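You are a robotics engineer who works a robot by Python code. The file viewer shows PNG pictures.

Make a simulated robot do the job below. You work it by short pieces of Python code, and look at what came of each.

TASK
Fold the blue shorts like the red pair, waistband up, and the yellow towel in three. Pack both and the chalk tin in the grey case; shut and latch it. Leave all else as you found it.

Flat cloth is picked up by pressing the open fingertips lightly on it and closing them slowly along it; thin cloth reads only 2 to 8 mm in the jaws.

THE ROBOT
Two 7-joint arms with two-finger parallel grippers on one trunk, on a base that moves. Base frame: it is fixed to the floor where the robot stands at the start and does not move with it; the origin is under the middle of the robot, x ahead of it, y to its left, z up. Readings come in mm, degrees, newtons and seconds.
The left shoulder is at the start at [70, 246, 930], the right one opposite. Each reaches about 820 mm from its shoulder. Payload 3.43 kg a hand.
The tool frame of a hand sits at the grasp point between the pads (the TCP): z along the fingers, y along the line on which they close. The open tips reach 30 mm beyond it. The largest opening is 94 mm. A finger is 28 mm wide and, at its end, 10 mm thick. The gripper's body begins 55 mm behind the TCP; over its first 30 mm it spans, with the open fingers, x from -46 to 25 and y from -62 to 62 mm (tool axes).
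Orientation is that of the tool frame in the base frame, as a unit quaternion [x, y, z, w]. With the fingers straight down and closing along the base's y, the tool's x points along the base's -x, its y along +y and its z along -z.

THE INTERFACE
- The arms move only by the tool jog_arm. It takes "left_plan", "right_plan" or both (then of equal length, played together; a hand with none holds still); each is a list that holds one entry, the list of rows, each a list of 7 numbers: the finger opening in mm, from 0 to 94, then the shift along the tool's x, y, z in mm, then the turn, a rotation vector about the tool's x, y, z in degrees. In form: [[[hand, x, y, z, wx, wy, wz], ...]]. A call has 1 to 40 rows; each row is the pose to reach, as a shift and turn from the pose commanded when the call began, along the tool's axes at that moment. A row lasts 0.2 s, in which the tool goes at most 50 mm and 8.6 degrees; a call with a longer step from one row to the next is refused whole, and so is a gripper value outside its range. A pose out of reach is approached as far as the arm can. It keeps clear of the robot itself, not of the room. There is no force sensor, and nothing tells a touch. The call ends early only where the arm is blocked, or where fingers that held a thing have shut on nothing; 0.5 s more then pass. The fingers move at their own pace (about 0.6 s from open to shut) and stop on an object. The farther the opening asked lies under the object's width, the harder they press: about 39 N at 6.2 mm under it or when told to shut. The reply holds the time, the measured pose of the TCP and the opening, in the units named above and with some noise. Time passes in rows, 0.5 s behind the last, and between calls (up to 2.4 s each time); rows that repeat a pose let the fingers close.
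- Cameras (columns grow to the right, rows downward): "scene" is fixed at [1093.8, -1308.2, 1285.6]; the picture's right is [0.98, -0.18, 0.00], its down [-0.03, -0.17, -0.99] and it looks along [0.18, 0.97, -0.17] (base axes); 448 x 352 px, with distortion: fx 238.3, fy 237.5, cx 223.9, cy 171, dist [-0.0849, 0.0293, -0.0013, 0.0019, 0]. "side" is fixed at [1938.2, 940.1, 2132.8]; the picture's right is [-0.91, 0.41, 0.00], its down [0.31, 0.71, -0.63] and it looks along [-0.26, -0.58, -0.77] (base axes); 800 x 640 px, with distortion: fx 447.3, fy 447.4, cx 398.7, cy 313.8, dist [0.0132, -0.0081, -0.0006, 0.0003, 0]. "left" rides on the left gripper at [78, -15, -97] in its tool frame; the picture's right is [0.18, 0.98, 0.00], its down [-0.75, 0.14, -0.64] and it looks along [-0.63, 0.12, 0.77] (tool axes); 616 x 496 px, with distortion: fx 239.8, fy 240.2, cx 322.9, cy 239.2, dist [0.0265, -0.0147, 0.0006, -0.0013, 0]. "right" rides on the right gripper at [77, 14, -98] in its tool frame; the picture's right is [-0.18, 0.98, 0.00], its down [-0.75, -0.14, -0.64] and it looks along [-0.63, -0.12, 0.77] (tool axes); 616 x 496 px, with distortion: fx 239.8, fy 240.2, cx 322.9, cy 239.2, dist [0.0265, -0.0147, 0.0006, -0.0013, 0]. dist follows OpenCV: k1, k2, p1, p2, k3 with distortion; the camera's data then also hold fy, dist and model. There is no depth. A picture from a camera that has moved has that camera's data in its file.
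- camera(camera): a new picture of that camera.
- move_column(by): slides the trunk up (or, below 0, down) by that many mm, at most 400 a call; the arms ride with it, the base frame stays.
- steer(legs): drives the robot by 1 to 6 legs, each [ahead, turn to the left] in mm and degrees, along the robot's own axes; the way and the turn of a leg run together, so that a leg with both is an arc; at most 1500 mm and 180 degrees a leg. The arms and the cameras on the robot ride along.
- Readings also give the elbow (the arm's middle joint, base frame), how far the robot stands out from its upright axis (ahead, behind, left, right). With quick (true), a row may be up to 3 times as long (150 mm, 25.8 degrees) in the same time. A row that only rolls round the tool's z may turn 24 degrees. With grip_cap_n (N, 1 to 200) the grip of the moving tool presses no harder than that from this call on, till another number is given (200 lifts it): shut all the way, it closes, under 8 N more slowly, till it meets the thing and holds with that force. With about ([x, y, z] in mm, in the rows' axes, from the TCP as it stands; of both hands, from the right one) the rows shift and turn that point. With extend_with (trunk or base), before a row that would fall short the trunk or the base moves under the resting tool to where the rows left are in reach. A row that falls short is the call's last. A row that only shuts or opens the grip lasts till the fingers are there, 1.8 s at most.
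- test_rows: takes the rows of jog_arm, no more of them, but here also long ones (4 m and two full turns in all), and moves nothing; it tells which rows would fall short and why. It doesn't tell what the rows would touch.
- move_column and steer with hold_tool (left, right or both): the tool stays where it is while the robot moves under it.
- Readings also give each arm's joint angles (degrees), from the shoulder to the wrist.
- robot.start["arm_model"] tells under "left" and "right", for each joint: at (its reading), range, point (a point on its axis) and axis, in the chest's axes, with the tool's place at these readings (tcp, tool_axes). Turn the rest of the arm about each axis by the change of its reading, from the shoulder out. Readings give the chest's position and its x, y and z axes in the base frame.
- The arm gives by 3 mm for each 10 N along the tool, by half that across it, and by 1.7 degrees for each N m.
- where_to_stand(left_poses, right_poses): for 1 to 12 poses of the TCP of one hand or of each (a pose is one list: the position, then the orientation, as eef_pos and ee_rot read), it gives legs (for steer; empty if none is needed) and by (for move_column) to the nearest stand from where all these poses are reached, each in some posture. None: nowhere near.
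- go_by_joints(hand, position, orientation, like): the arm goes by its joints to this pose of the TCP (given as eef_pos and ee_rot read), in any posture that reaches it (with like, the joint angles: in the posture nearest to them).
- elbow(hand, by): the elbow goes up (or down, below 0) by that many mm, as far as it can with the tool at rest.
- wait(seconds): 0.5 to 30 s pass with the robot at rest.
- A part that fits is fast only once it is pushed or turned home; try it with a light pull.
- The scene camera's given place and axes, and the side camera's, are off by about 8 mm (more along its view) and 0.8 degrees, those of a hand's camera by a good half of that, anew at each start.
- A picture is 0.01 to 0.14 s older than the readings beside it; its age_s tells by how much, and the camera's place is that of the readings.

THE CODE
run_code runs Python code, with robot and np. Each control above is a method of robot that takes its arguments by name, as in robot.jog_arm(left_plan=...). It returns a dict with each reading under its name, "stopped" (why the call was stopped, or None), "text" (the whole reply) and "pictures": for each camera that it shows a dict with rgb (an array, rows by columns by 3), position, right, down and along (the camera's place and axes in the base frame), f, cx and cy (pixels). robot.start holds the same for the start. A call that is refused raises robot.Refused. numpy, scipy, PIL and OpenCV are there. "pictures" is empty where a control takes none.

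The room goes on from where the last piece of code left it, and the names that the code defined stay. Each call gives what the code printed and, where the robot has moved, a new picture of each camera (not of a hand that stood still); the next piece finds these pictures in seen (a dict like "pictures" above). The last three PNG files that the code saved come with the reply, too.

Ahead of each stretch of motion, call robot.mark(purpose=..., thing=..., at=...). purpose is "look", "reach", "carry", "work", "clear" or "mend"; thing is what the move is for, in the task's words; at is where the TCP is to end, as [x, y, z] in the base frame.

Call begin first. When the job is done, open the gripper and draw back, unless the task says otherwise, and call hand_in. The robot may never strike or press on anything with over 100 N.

Request:
begin()

```text
The code runs in /workdir/runs/start0.
time: 0.0
left_eef_pos: [424.1, 376.3, 949.8]
left_ee_rot: [0.0, 1.0, 0.0, 0.0]
left_opening: 94.0
left_joint angles: [164.9, -19.1, -37.3, 104.2, 51.8, -90.8, -14.0]
left_elbow: [165.0, 169.0, 1194.0]
right_eef_pos: [488.1, -33.7, 1021.6]
right_ee_rot: [0.001, 1.0, 0.0, 0.0]
right_opening: 94.0
right_joint angles: [140.0, 11.2, 65.3, 69.6, 97.8, 121.0, -170.6]
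right_elbow: [265.0, -276.0, 1144.0]
trunk travel left (down, up): [-510.0, 330.0]
robot x, y, heading: [1.7, 1.4, -0.1]
stands out: [540.0, 270.0, 440.0, 350.0]
chest position: [0.1, 0.1, 930.0]
chest axes: [[1.0, 0.0001, -0.0001], [-0.0001, 1.0, -0.0001], [0.0001, 0.0001, 1.0]]
at 0 s; pictures: scene, right, left, side
```

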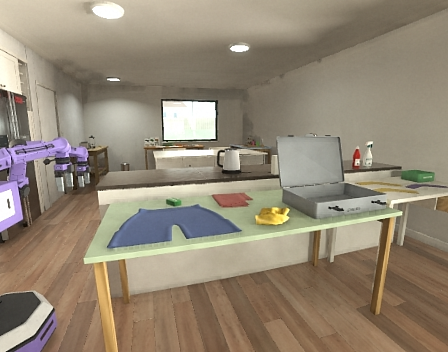

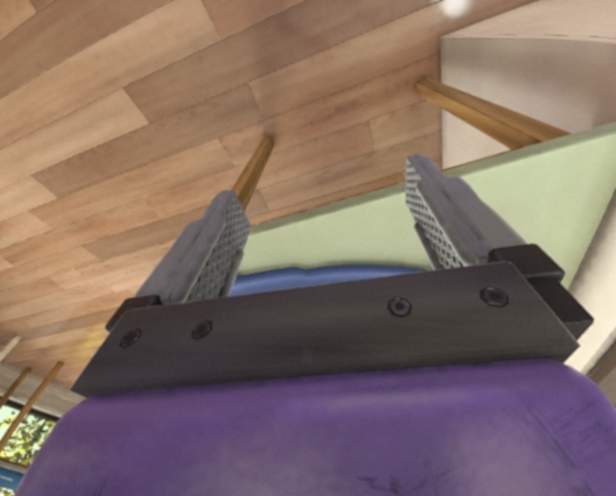

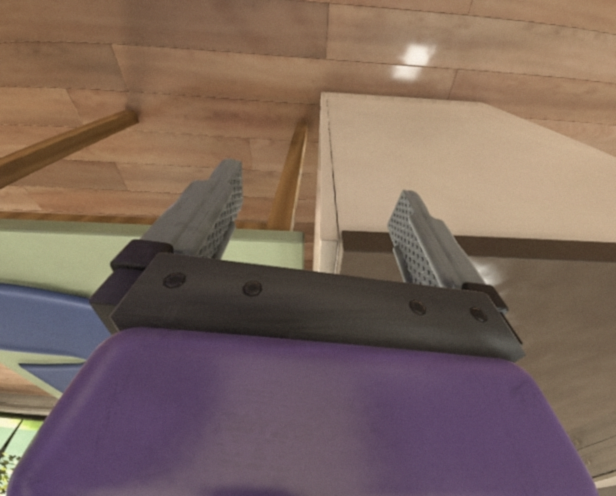

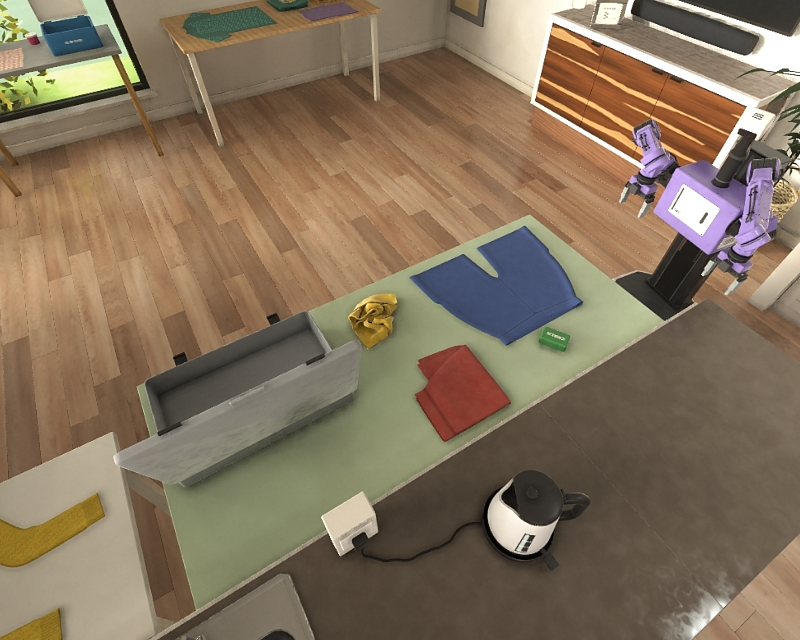

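```python
import cv2, json
from PIL import Image
s=robot.start
print(s.keys())
for k,v in s.items():
    if k not in('pictures','text'): print(k, v)
for k,p in s['pictures'].items():
    print(k,{a:(b if a!='rgb' else b.shape) for a,b in p.items()})
def crop(p,box,sc,name):
    im=Image.fromarray(np.asarray(p['rgb']).astype(np.uint8)).crop(box)
    im=im.resize((int(im.width*sc),int(im.height*sc)),Image.LANCZOS); im.save(name)
crop(s['pictures']['side'],(330,200,650,470),4,'a.png')
crop(s['pictures']['side'],(90,280,400,520),4,'b.png')
crop(s['pictures']['scene'],(70,120,420,300),4,'c.png')
```

```text
dict_keys(['stopped', 'text', 'time', 'left_eef_pos', 'left_ee_rot', 'left_opening', 'left_joint angles', 'left_elbow', 'right_eef_pos', 'right_ee_rot', 'right_opening', 'right_joint angles', 'right_elbow', 'trunk travel left (down, up)', 'robot x, y, heading', 'stands out', 'chest position', 'chest axes', 'pictures', 'arm_model'])
stopped None
time 0.0
left_eef_pos [424.1, 376.3, 949.8]
left_ee_rot [0.0, 1.0, 0.0, 0.0]
left_opening 94.0
left_joint angles [164.9, -19.1, -37.3, 104.2, 51.8, -90.8, -14.0]
left_elbow [165.0, 169.0, 1194.0]
right_eef_pos [488.1, -33.7, 1021.6]
right_ee_rot [0.001, 1.0, 0.0, 0.0]
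right_opening 94.0
right_joint angles [140.0, 11.2, 65.3, 69.6, 97.8, 121.0, -170.6]
right_elbow [265.0, -276.0, 1144.0]
trunk travel left (down, up) [-510.0, 330.0]
robot x, y, heading [1.7, 1.4, -0.1]
stands out [540.0, 270.0, 440.0, 350.0]
chest position [0.1, 0.1, 930.0]
chest axes [[1.0, 0.0001, -0.0001], [-0.0001, 1.0, -0.0001], [0.0001, 0.0001, 1.0]]
arm_model {'left': {'at': [164.94, -19.06, -37.32, 104.24, 51.78, -90.77, -13.99], 'range': [[-66.0, 170.0], [-23.0, 147.0], [-147.0, 147.0], [2.0, 144.0], [-164.0, 164.0], [-164.0, 164.0], [-172.0, 172.0]], 'point': [[69.9, 177.0, 0.1], [69.9, 246.2, 0.1], [91.2, 217.8, 79.4], [165.3, 168.6, 263.9], [256.9, 231.4, 264.4], [423.8, 376.1, 210.0], [423.8, 376.1, 155.0]], 'axis': [[0.0, -1.0, -0.0001], [-0.9657, 0.0, 0.2598], [-0.2455, 0.3267, -0.9127], [-0.518, 0.7516, 0.4084], [-0.7338, -0.6358, 0.2393], [0.2095, -0.8402, 0.5002], [-0.0008, -0.0002, 1.0]], 'slides': [False, False, False, False, False, False, False], 'tcp': [423.9, 376.1, 20.0], 'tool_axes': [[-1.0, -0.0006, -0.0008], [-0.0006, 1.0, 0.0002], [0.0008, 0.0002, -1.0]]}, 'right': {'at': [140.0, 11.17, 65.3, 69.59, 97.77, 121.03, -170.63], 'range': [[-66.0, 170.0], [-23.0, 147.0], [-147.0, 147.0], [2.0, 144.0], [-164.0, 164.0], [-164.0, 164.0], [-172.0, 172.0]], 'point': [[69.9, -177.2, 0.1], [69.9, -246.4, 0.1], [124.7, -263.2, 65.3], [265.3, -276.1, 213.7], [345.4, -208.5, 250.6], [487.8, -33.9, 281.7], [487.8, -33.9, 226.7]], 'axis': [[0.0, -1.0, -0.0001], [0.7661, 0.0001, -0.6428], [0.6306, -0.1939, 0.7515], [-0.6439, 0.4099, 0.646], [0.626, 0.7677, 0.1368], [-0.1397, 0.8546, -0.5002], [0.0006, 0.0, -1.0]], 'slides': [False, False, False, False, False, False, False], 'tcp': [487.9, -33.9, 91.7], 'tool_axes': [[-1.0, 0.0011, -0.0006], [0.0011, 1.0, 0.0],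 [0.0006, 0.0, -1.0]]}}
scene {'position': array([ 1093.8, -1308.2,  1285.6]), 'right': array([ 0.9835, -0.181 ,  0.    ]), 'down': array([-0.031 , -0.1684, -0.9852]), 'along': array([ 0.1783,  0.969 , -0.1712]), 'f': 238.3, 'cx': 223.9, 'cy': 171.0, 'fy': 237.5, 'dist': array([-0.0849,  0.0293, -0.0013,  0.0019,  0.    ]), 'model': 'radial', 'age_s': 0.117, 'rgb': (352, 448, 3)}
right {'position': array([ 411.9,  -19.4, 1119.5]), 'right': array([1.846e-01, 9.828e-01, 3.000e-04]), 'down': array([ 0.7537, -0.1417,  0.6418]), 'along': array([ 0.6308, -0.1183, -0.7668]), 'f': 239.8, 'cx': 322.9, 'cy': 239.2, 'fy': 240.2, 'dist': array([ 0.0265, -0.0147,  0.0006, -0.0013,  0.    ]), 'model': 'radial', 'age_s': 0.113, 'rgb': (496, 616, 3)}
left {'position': array([ 345.6,  361.7, 1047.1]), 'right': array([-1.852e-01,  9.827e-01,  5.000e-04]), 'down': array([0.7534, 0.1417, 0.6421]), 'along': array([ 0.6309,  0.1193, -0.7666]), 'f': 239.8, 'cx': 322.9, 'cy': 239.2, 'fy': 240.2, 'dist': array([ 0.0265, -0.0147,  0.0006, -0.0013,  0.    ]), 'model': 'radial', 'age_s': 0.111, 'rgb': (496, 616, 3)}
side {'position': array([1938.2,  940.1, 2132.8]), 'right': array([-0.9136,  0.4067,  0.    ]), 'down': array([ 0.3145,  0.7065, -0.634 ]), 'along': array([-0.2578, -0.5792, -0.7734]), 'f': 447.3, 'cx': 398.7, 'cy': 313.8, 'fy': 447.4, 'dist': array([ 0.0132, -0.0081, -0.0006,  0.0003,  0.    ]), 'model': 'radial', 'age_s': 0.128, 'rgb': (640, 800, 3)}
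at 0 s; pictures: a.png, b.png, c.png
```

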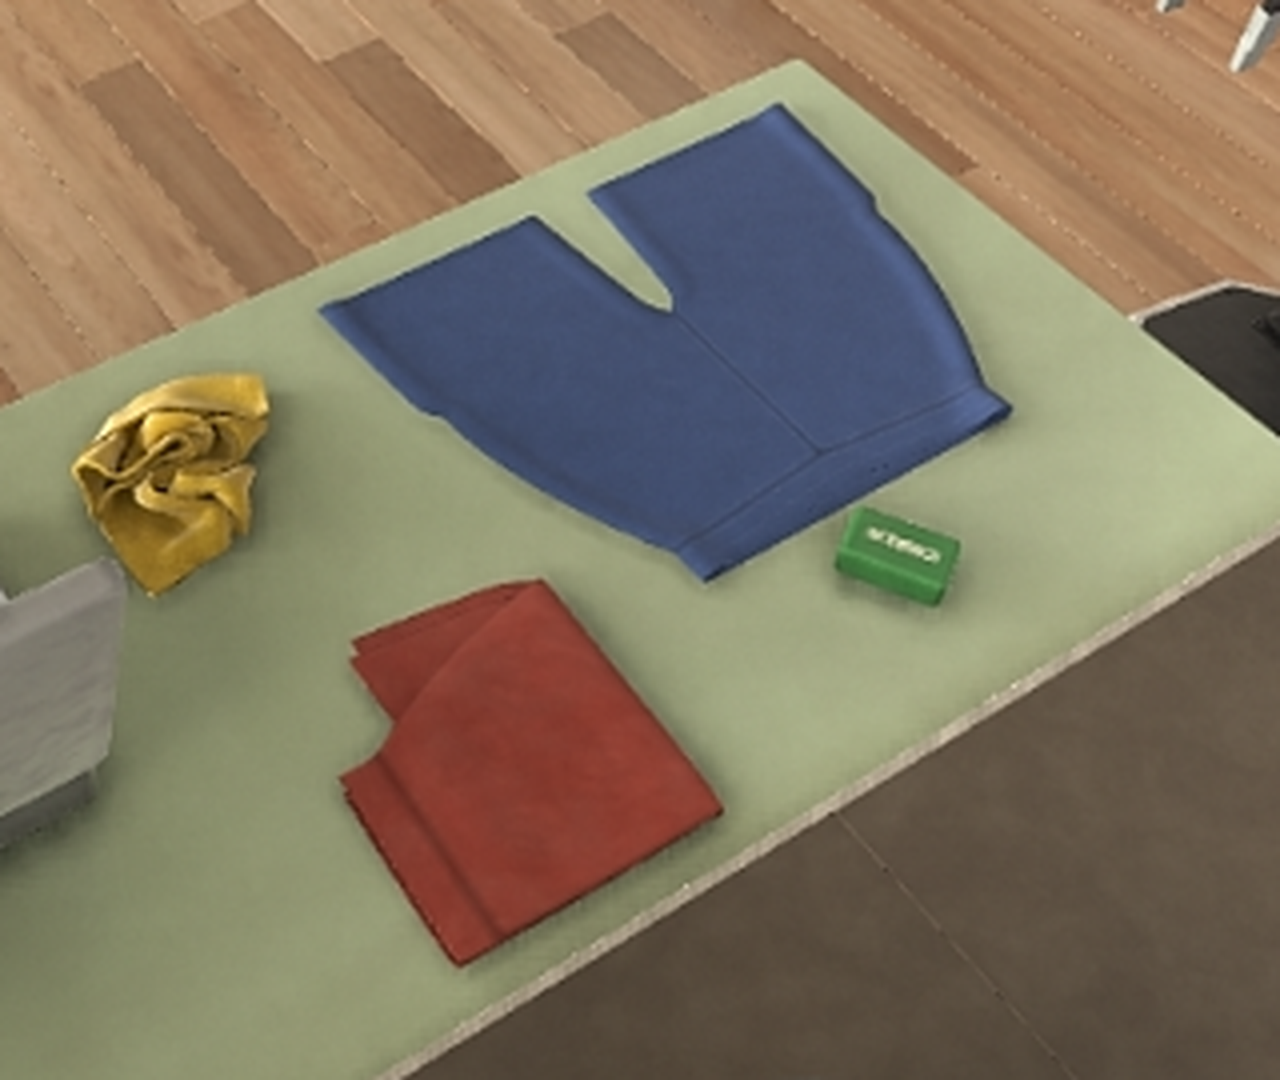

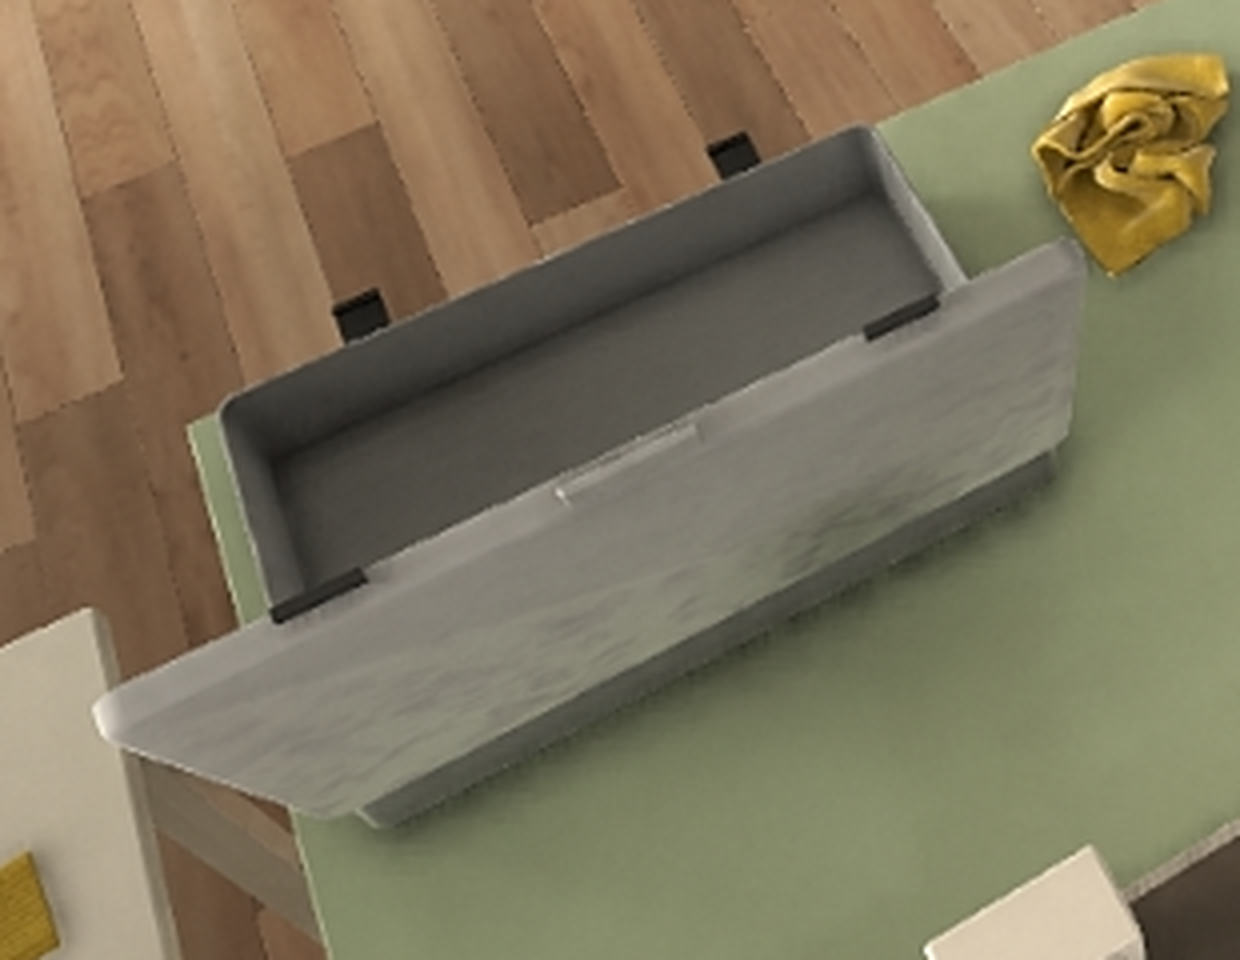

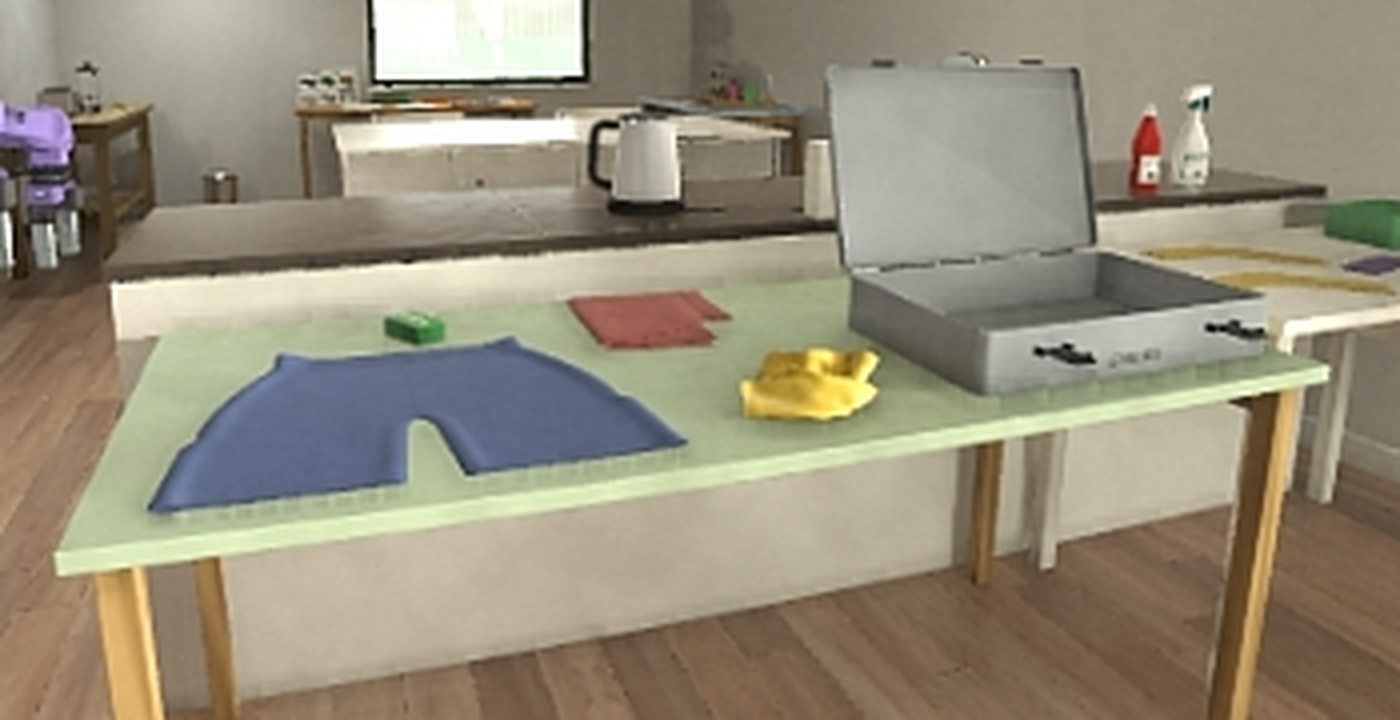

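```python
from scipy.spatial.transform import Rotation as Rot
from scipy.optimize import least_squares
np.set_printoptions(precision=1,suppress=True,linewidth=160)
def K(p): return np.array([[p['f'],0,p['cx']],[0,p.get('fy',p['f']),p['cy']],[0,0,1.]])
def Rc(p):
    M=np.array([p['right'],p['down'],p['along']],float); u,_,vt=np.linalg.svd(M); return u@vt
def ray(p,uv):
    n=cv2.undistortPointsIter(np.array([[uv]],float),K(p),np.array(p['dist'],float),None,None,(3,50,1e-9))[0,0]
    d=Rc(p).T@np.array([n[0],n[1],1.]); return np.array(p['position'],float),d/np.linalg.norm(d)
def onz(p,uv,z):
    o,d=ray(p,uv); return o+d*(z-o[2])/d[2]
def proj(p,X):
    X=np.atleast_2d(np.array(X,float)); c=(X-p['position'])@Rc(p).T
    x=c[:,0]/c[:,2]; y=c[:,1]/c[:,2]; k1,k2,p1,p2,k3=p['dist']; r2=x*x+y*y
    f=1+k1*r2+k2*r2**2+k3*r2**3
    xd=x*f+2*p1*x*y+p2*(r2+2*x*x); yd=y*f+p1*(r2+2*y*y)+2*p2*x*y
    out=np.stack([p['f']*xd+p['cx'],p.get('fy',p['f'])*yd+p['cy']],1)
    out[(c[:,2]<=0)|(r2>4.5)]=-1e4
    return out
def tri(*obs):
    A=np.zeros((3,3));b=np.zeros(3);rs=[]
    for p,uv in obs:
        o,d=ray(p,uv);M=np.eye(3)-np.outer(d,d);A+=M;b+=M@o;rs.append((o,M))
    X=np.linalg.solve(A,b); return X,[round(float(np.linalg.norm(M@(X-o))),1) for o,M in rs]
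P0=s['pictures']; sd=P0['side']; sc=P0['scene']
A=lambda x,y:(330+x/4-0.5,200+y/4-0.5)
B=lambda x,y:(90+x/4-0.5,280+y/4-0.5)
C=lambda x,y:(70+x/4-0.5,120+y/4-0.5)
pairs={'tabFL':(A(797,58),C(55,553)),'tabFR':(B(188,427),C(1329,366)),
'hemLo':(A(780,102),C(149,511)),'hemLi':(A(587,193),C(408,483)),'hemRi':(A(535,215),C(468,475)),'hemRo':(A(318,311),C(688,443)),
'wL':(A(1013,409),C(277,355)),'wR':(A(706,582),C(516,338)),'crotch':(A(671,312),C(420,418)),
'red1':(A(722,812),C(568,299)),'red2':(A(460,967),C(697,292)),'red3':(A(541,579),C(603,348)),
'caseFL':(B(868,123),C(982,330)),'caseFR':(B(218,405),C(1265,295)),'lidL':(B(1075,240),C(828,67)),'lidR':(B(97,705),C(1080,67)),
'latchL':(B(728,140),C(1090,358)),'latchR':(B(357,297),C(1262,333))}
for k,(a,c) in pairs.items():
    print(k,*tri((sd,a),(sc,c)))
```

```text
tabFL [ 684.9 -372.6  786.7] [6.4, 6.4]
tabFR [2446.6 -148.1  782.7] [5.2, 5.2]
hemLo [ 757.5 -305.7  794.3] [7.9, 7.9]
hemLi [1033.  -269.6  789.1] [7.4, 7.4]
hemRi [1102.2 -262.2  789.7] [6.9, 6.9]
hemRo [1377.  -227.3  791.5] [4.9, 4.9]
wL [818.  183.8 803.2] [5.4, 5.4]
wR [1199.2  232.5  795. ] [4.8, 4.8]
crotch [1044.3  -76.5  789.1] [6.4, 6.4]
red1 [1315.7  438.7  800.6] [3.5, 3.5]
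red2 [1575.7  466.7  794.1] [4.9, 4.9]
red3 [1334.7  165.6  791.3] [6.1, 6.1]
caseFL [1824.1 -147.5  885.7] [3.5, 3.5]
caseFR [2382.9  -75.   885.2] [2.5, 2.5]
lidL [1768.1  304.6 1240.5] [3.4, 3.4]
lidR [2330.2  371.7 1237. ] [4.6, 4.6]
latchL [1948.6 -211.7  854.7] [8.4, 8.4]
latchR [2281.  -169.9  854.3] [7.7, 7.7]
at 0 s; pictures: none, as the robot has not moved
```

```python
TH=np.radians(7.26); O=np.array([685.,-372.6,0]); U=np.array([np.cos(TH),np.sin(TH),0]); V=np.array([-np.sin(TH),np.cos(TH),0]); Z=np.array([0,0,1.])
def W(u,v,z): return O+U*u+V*v+Z*z
def T(X): X=np.array(X,float); return np.stack([(X-O)@U,(X-O)@V,X[...,2]],-1)
def ortho(p,u0,u1,v0,v1,z,s=1.0,grid=50,name=None):
    us=np.arange(u0,u1,1/s); vs=np.arange(v1,v0,-1/s)
    uu,vv=np.meshgrid(us,vs); X=O+uu.reshape(-1,1)*U+vv.reshape(-1,1)*V+Z*z
    m=proj(p,X).reshape(len(vs),len(us),2).astype(np.float32)
    im=cv2.remap(np.asarray(p['rgb']).astype(np.uint8),m[...,0],m[...,1],cv2.INTER_CUBIC)
    if grid:
        ov=im.copy()
        for u in range(int(np.ceil(u0/grid)*grid),int(u1),grid):
            x=int((u-u0)*s); cv2.line(ov,(x,0),(x,im.shape[0]),(255,255,255),1)
        for v in range(int(np.ceil(v0/grid)*grid),int(v1),grid):
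            y=int((v1-v)*s); cv2.line(ov,(0,y),(im.shape[1],y),(255,255,255),1)
        im=cv2.addWeighted(ov,0.22,im,0.78,0)
        for u in range(int(np.ceil(u0/grid)*grid),int(u1),grid):
            cv2.putText(im,str(u),(int((u-u0)*s)+2,12),0,0.4,(255,255,0),1)
        for v in range(int(np.ceil(v0/grid)*grid),int(v1),grid):
            cv2.putText(im,str(v),(2,int((v1-v)*s)-2),0,0.4,(0,255,255),1)
    if name: Image.fromarray(im).save(name)
    return im
for k,(a,c) in pairs.items():
    print(k,T(tri((sd,a),(sc,c))[0]))
# average several frames for less noise
def avgcam(c,n=6):
    ps=[robot.camera(camera=c)['pictures'][c] for _ in range(n)]
    p=dict(ps[-1]); p['rgb']=np.mean([np.asarray(q['rgb'],float) for q in ps],0).round().astype(np.uint8); return p
ortho(sd,-50,1850,-100,900,790,0.8,100,'a.png')
ortho(sd,600,1150,380,800,796,2.4,50,'b.png')
ortho(sd,0,1050,0,680,792,1.4,50,'c.png');
```

```text
tabFL [ -0.1   0.  786.7]
tabFR [1775.9    0.1  782.7]
hemLo [ 80.4  57.2 794.3]
hemLi [358.3  58.2 789.1]
hemRi [427.8  56.8 789.7]
hemRo [704.8  56.6 791.5]
wL [202.3 535.1 803.2]
wR [586.6 535.3 795. ]
crotch [393.8 248.3 789.1]
red1 [728.2 725.  800.6]
red2 [989.6 720.  794.1]
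red3 [712.5 451.8 791.3]
caseFL [1158.4   79.4  885.7]
caseFR [1721.9   80.7  885.2]
lidL [1160.   534.9 1240.5]
lidR [1726.1  530.4 1237. ]
latchL [1273.8   -0.   854.7]
latchR [1608.8   -0.6  854.3]
at 0 s; pictures: a.png, b.png, c.png
```

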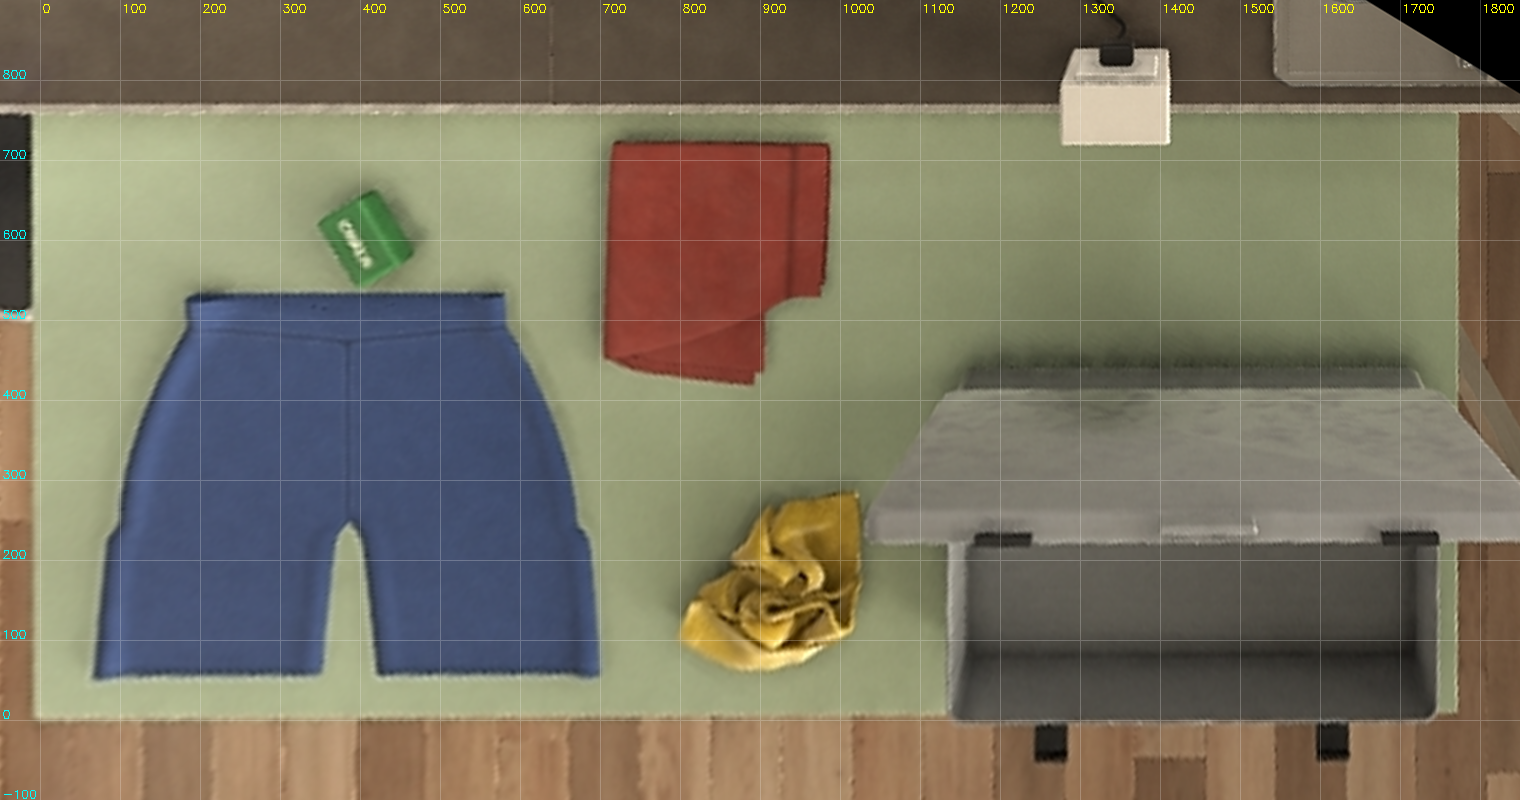

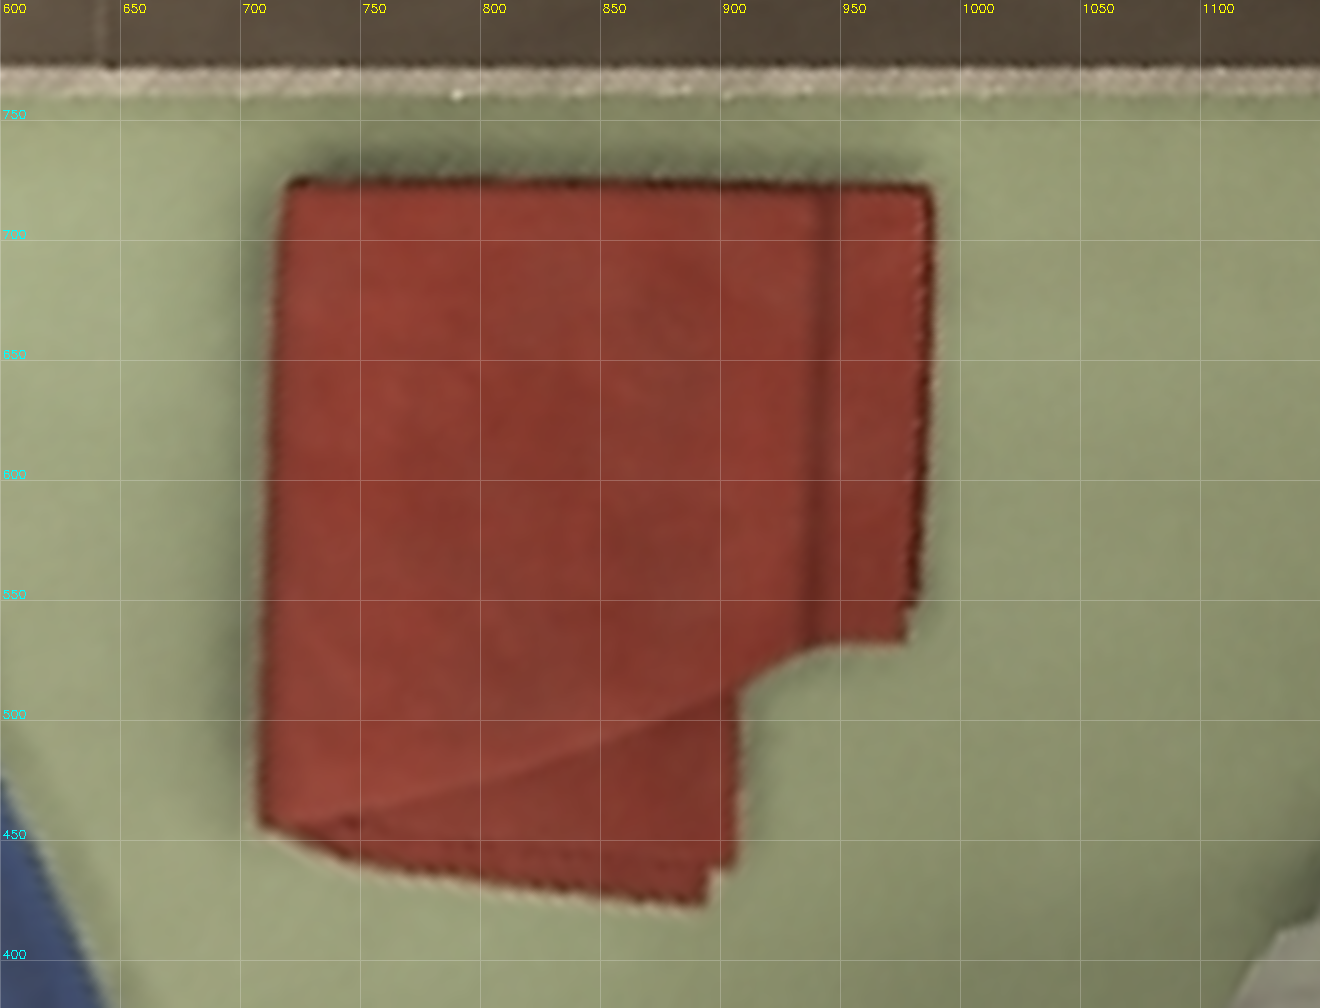

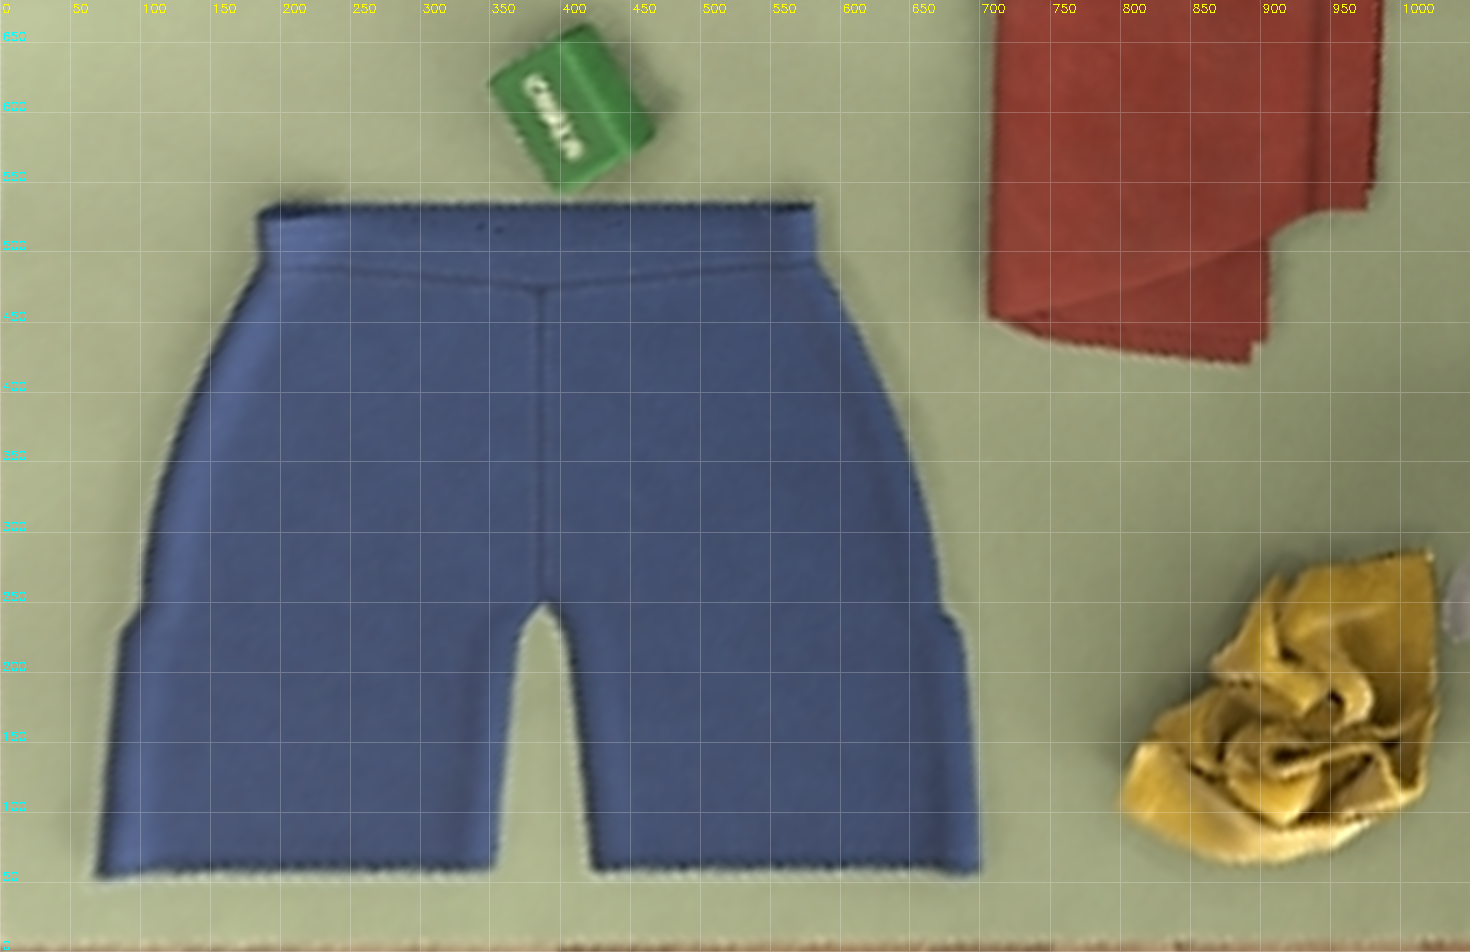

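```python
sdA=avgcam('side'); scA=avgcam('scene')
crop(sdA,(590,90,800,350),4,'a.png')
crop(scA,(0,120,140,352),5,'b.png')
crop(scA,(195,175,310,235),12,'c.png')
print('counter corner',tri((sd,(709,299)),(sc,C(104,268))), T(tri((sd,(709,299)),(sc,C(104,268)))[0]))
print(T([1.7,1.4,0]))
print(robot.start['text'][:600])
```

```text
counter corner (array([486.4, 418.9, 904.7]), [9.3, 9.3]) [-97.  810.3 904.7]
[-630.6  457.4    0. ]
time: 0.0
left_eef_pos: [424.1, 376.3, 949.8]
left_ee_rot: [0.0, 1.0, 0.0, 0.0]
left_opening: 94.0
left_joint angles: [164.9, -19.1, -37.3, 104.2, 51.8, -90.8, -14.0]
left_elbow: [165.0, 169.0, 1194.0]
right_eef_pos: [488.1, -33.7, 1021.6]
right_ee_rot: [0.001, 1.0, 0.0, 0.0]
right_opening: 94.0
right_joint angles: [140.0, 11.2, 65.3, 69.6, 97.8, 121.0, -170.6]
right_elbow: [265.0, -276.0, 1144.0]
trunk travel left (down, up): [-510.0, 330.0]
robot x, y, heading: [1.7, 1.4, -0.1]
stands out: [540.0, 270.0, 440.0, 350.0]
chest position: [0.1, 0.1, 930.0]
chest axes: [[1.0, 0.0001, -0.0001], [-0
at 0 s; pictures: a.png, b.png, c.png
```

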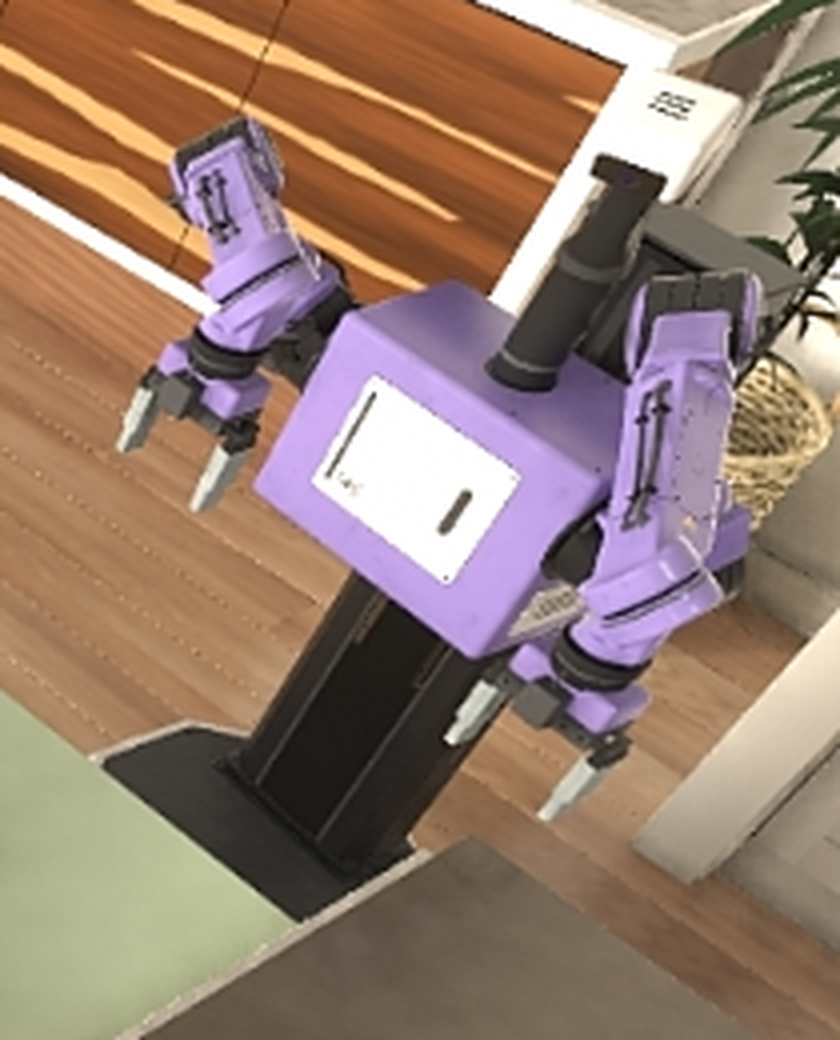

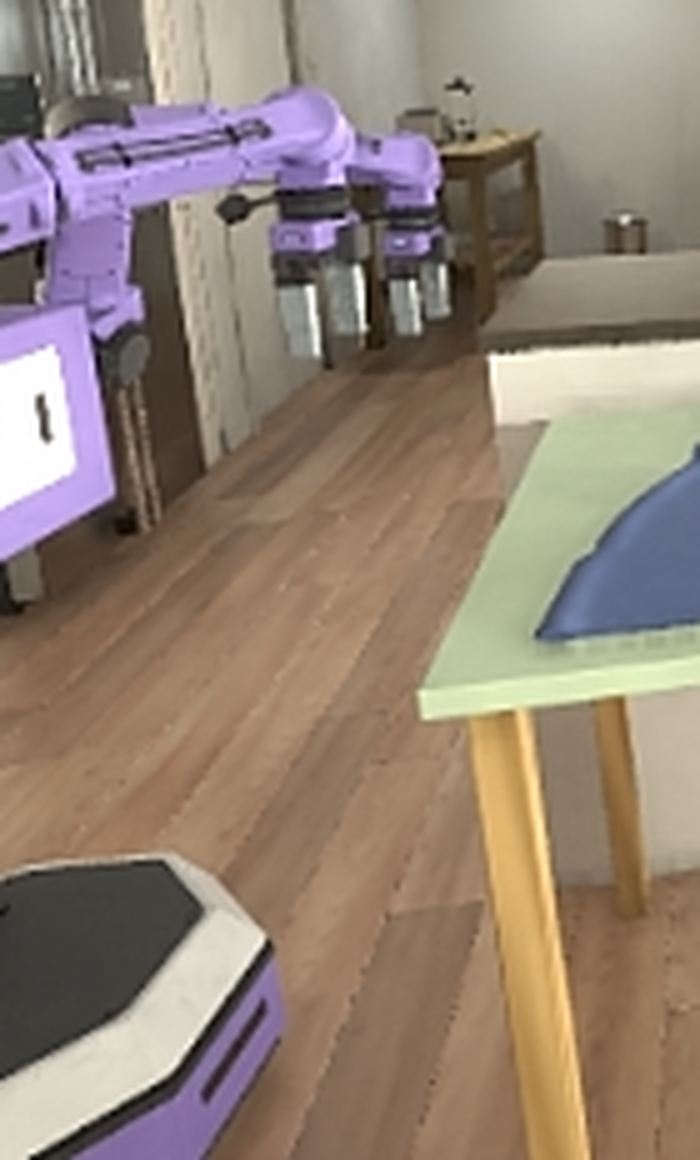

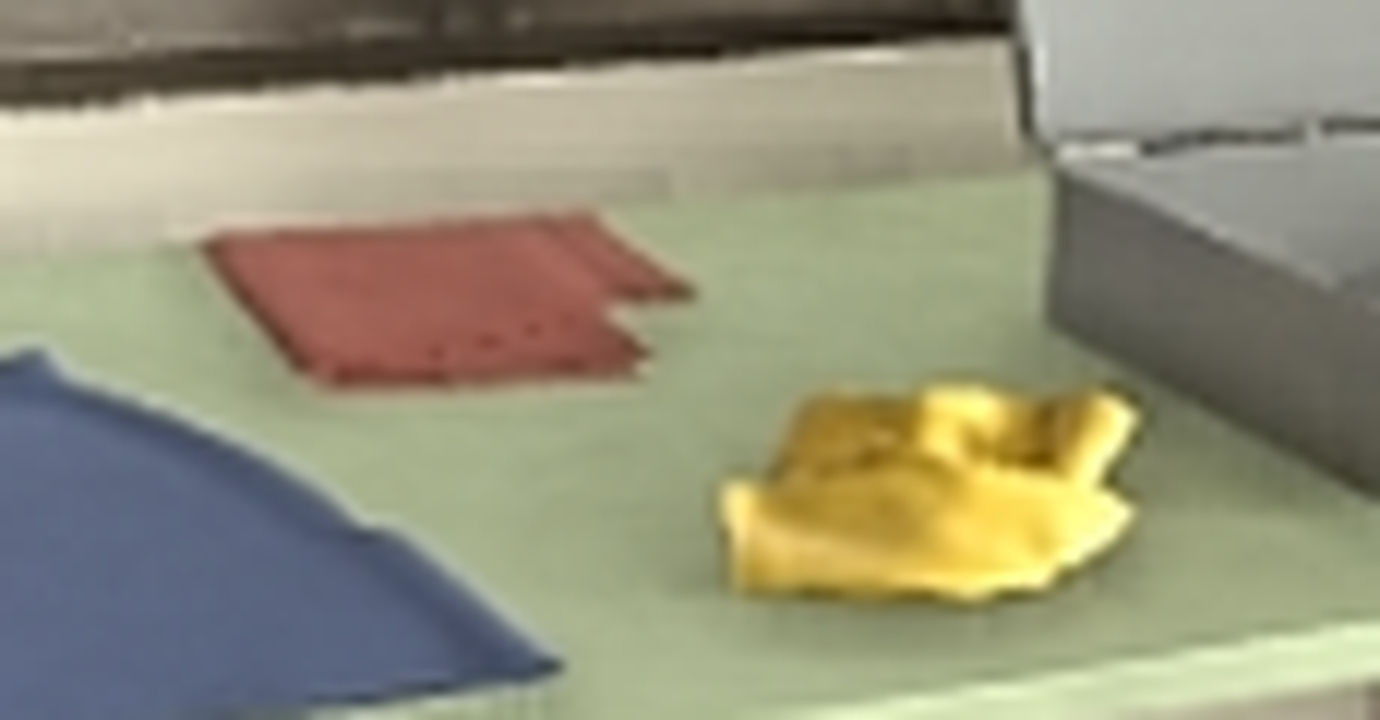

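```python
A2=lambda x,y:(590+x/4-0.5,90+y/4-0.5); B2=lambda x,y:(x/5-0.5,120+y/5-0.5)
print('chest TL',tri((sd,A2(595,490)),(sc,B2(88,305))))
print('chest BL',tri((sd,A2(478,660)),(sc,B2(115,505))))
for z in (150,200,250,300):
    print(z,'col',onz(sd,A2(247,785),z),onz(sd,A2(320,845),z),onz(sd,A2(222,765),z),onz(sd,A2(350,872),z),'base',onz(sd,A2(100,762),z),onz(sd,A2(190,724),z),'| scene',onz(sc,B2(165,858),z),onz(sc,B2(205,910),z),onz(sc,B2(130,1000),z),onz(sc,B2(272,942),z))
print('ltip',tri((sd,A2(545,818)),(sc,B2(440,318))),tri((sd,A2(452,742)),(sc,B2(408,334))))
print('rtip',tri((sd,A2(197,508)),(sc,B2(352,335))),tri((sd,A2(123,450)),(sc,B2(310,358))))
AM=s['arm_model']
def fk(h,q,full=False):
    m=AM[h]; R=np.eye(3); t=np.zeros(3); pts=[];axs=[]
    for i in range(7):
        a=np.array(m['axis'][i]);a=a/np.linalg.norm(a);p=np.array(m['point'][i])
        pts.append(R@p+t); axs.append(R@a)
        Ri=Rot.from_rotvec(a*np.radians(q[i]-m['at'][i])).as_matrix()
        t=R@(p-Ri@p)+t; R=R@Ri
    pos=R@np.array(m['tcp'])+t; Rt=R@np.array(m['tool_axes']).T
    return (pos,Rt,np.array(pts),np.array(axs)) if full else (pos,Rt)
for h in('left','right'):
    print(h,fk(h,[0,0,0,0,0,0,0],True))
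```

```text
chest TL (array([ 134.3,  174.5, 1009.3]), [6.0, 6.0])
chest BL (array([123.5, 173.6, 768.7]), [13.9, 13.9])
150 col [-199.4 -125.7  150. ] [-208.8    9.4  150. ] [-195.2 -172.9  150. ] [-209.1   66.1  150. ] base [ -31.2 -253.2  150. ] [-213.4 -260.6  150. ] | scene [ -7.1 360.4 150. ] [111.7 236.7 150. ] [109.6  80.7 150. ] [233.1 160.  150. ]
200 col [-145.5  -98.8  200. ] [-154.6   32.9  200. ] [-141.4 -144.9  200. ] [-154.9   88.2  200. ] base [  18.4 -223.1  200. ] [-159.2 -230.3  200. ] | scene [ 41.4 287.  200. ] [154.9 168.7 200. ] [153.   19.5 200. ] [271.   95.3 200. ]
250 col [-91.6 -71.9 250. ] [-100.5   56.4  250. ] [ -87.6 -116.8  250. ] [-100.8  110.2  250. ] base [  68.1 -193.   250. ] [-104.9 -200.   250. ] | scene [ 89.9 213.5 250. ] [198.2 100.6 250. ] [196.3 -41.6 250. ] [308.9  30.7 250. ]
300 col [-37.7 -45.1 300. ] [-46.3  79.8 300. ] [-33.8 -88.7 300. ] [-46.6 132.2 300. ] base [ 117.8 -162.9  300. ] [ -50.6 -169.8  300. ] | scene [138.3 140.  300. ] [241.4  32.6 300. ] [ 239.6 -102.8  300. ] [346.8 -34.  300. ]
ltip (array([431.6, 433.3, 925.3]), [5.6, 5.6]) (array([429.2, 328.7, 925.6]), [3.9, 3.9])
rtip (array([492.9,  24.5, 995.8]), [6.0, 6.0]) (array([496.1, -78. , 996.5]), [6.1, 6.1])
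left (array([  70. ,  246.2, -813.9]), array([[-1.,  0., -0.],
       [ 0.,  1.,  0.],
       [ 0.,  0., -1.]]), array([[  69.9,  177. ,    0.1],
       [  69.9,  246.2,    0.1],
       [  69.9,  246.2,  -86.8],
       [  40.2,  246.2, -289.4],
       [  69.9,  246.1, -396.5],
       [  70. ,  246.2, -623.9],
       [  70. ,  246.2, -678.9]]), array([[ 0. , -1. , -0. ],
       [ 1. ,  0. ,  0. ],
       [-0. , -0. ,  1. ],
       [ 0. ,  1. ,  0. ],
       [-0. , -0. ,  1. ],
       [-0. , -0.9,  0.5],
       [ 0. , -0. ,  1. ]]))
right (array([  70. , -246.3, -813.9]), array([[-1.,  0.,  0.],
       [ 0.,  1.,  0.],
       [-0.,  0., -1.]]), array([[  69.9, -177.2,    0.1],
       [  69.9, -246.4,    0.1],
       [  69.8, -246.4,  -86.7],
       [  40.2, -246.3, -289.4],
       [  69.9, -246.3, -396.5],
       [  69.9, -246.3, -623.9],
       [  69.9, -246.3, -678.9]]), array([[ 0. , -1. , -0. ],
       [-1. ,  0. , -0. ],
       [ 0. , -0. , -1. ],
       [-0. ,  1. ,  0. ],
       [-0. ,  0. , -1. ],
       [-0. , -0.9, -0.5],
       [ 0. ,  0. , -1. ]]))
at 0 s; pictures: none, as the robot has not moved
```

```python
rA=avgcam('right',4); lA=avgcam('left',4)
print('FL foot',T(onz(rA,(270,136),0)),'BL foot',T(onz(rA,(422,83),0)),T(onz(lA,(303,122),0)),'FL foot (left cam)',T(onz(lA,(137,116),0)))
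print('counter foot',T(onz(rA,(442,37),0)),T(onz(lA,(322,93),0)))
print('table BL',T(onz(lA,(303,231),785)),T(onz(rA,(615,123),785)))
print('FL leg top',T(onz(sc,B2(500,715),750)))
crop(rA,(180,20,616,330),3,'a.png'); crop(lA,(0,70,420,420),3,'b.png')
```

```text
FL foot [22.7 57.2  0. ] BL foot [ 26.2 712.6   0. ] [ 22.4 707.7   0. ] FL foot (left cam) [42.4 55.2  0. ]
counter foot [-94.3 788.1   0. ] [-82.1 778.5   0. ]
table BL [-37.9 756.1 785. ] [-30.2 720.2 785. ]
FL leg top [ 61.8   3.6 750. ]
at 0 s; pictures: a.png, b.png
```

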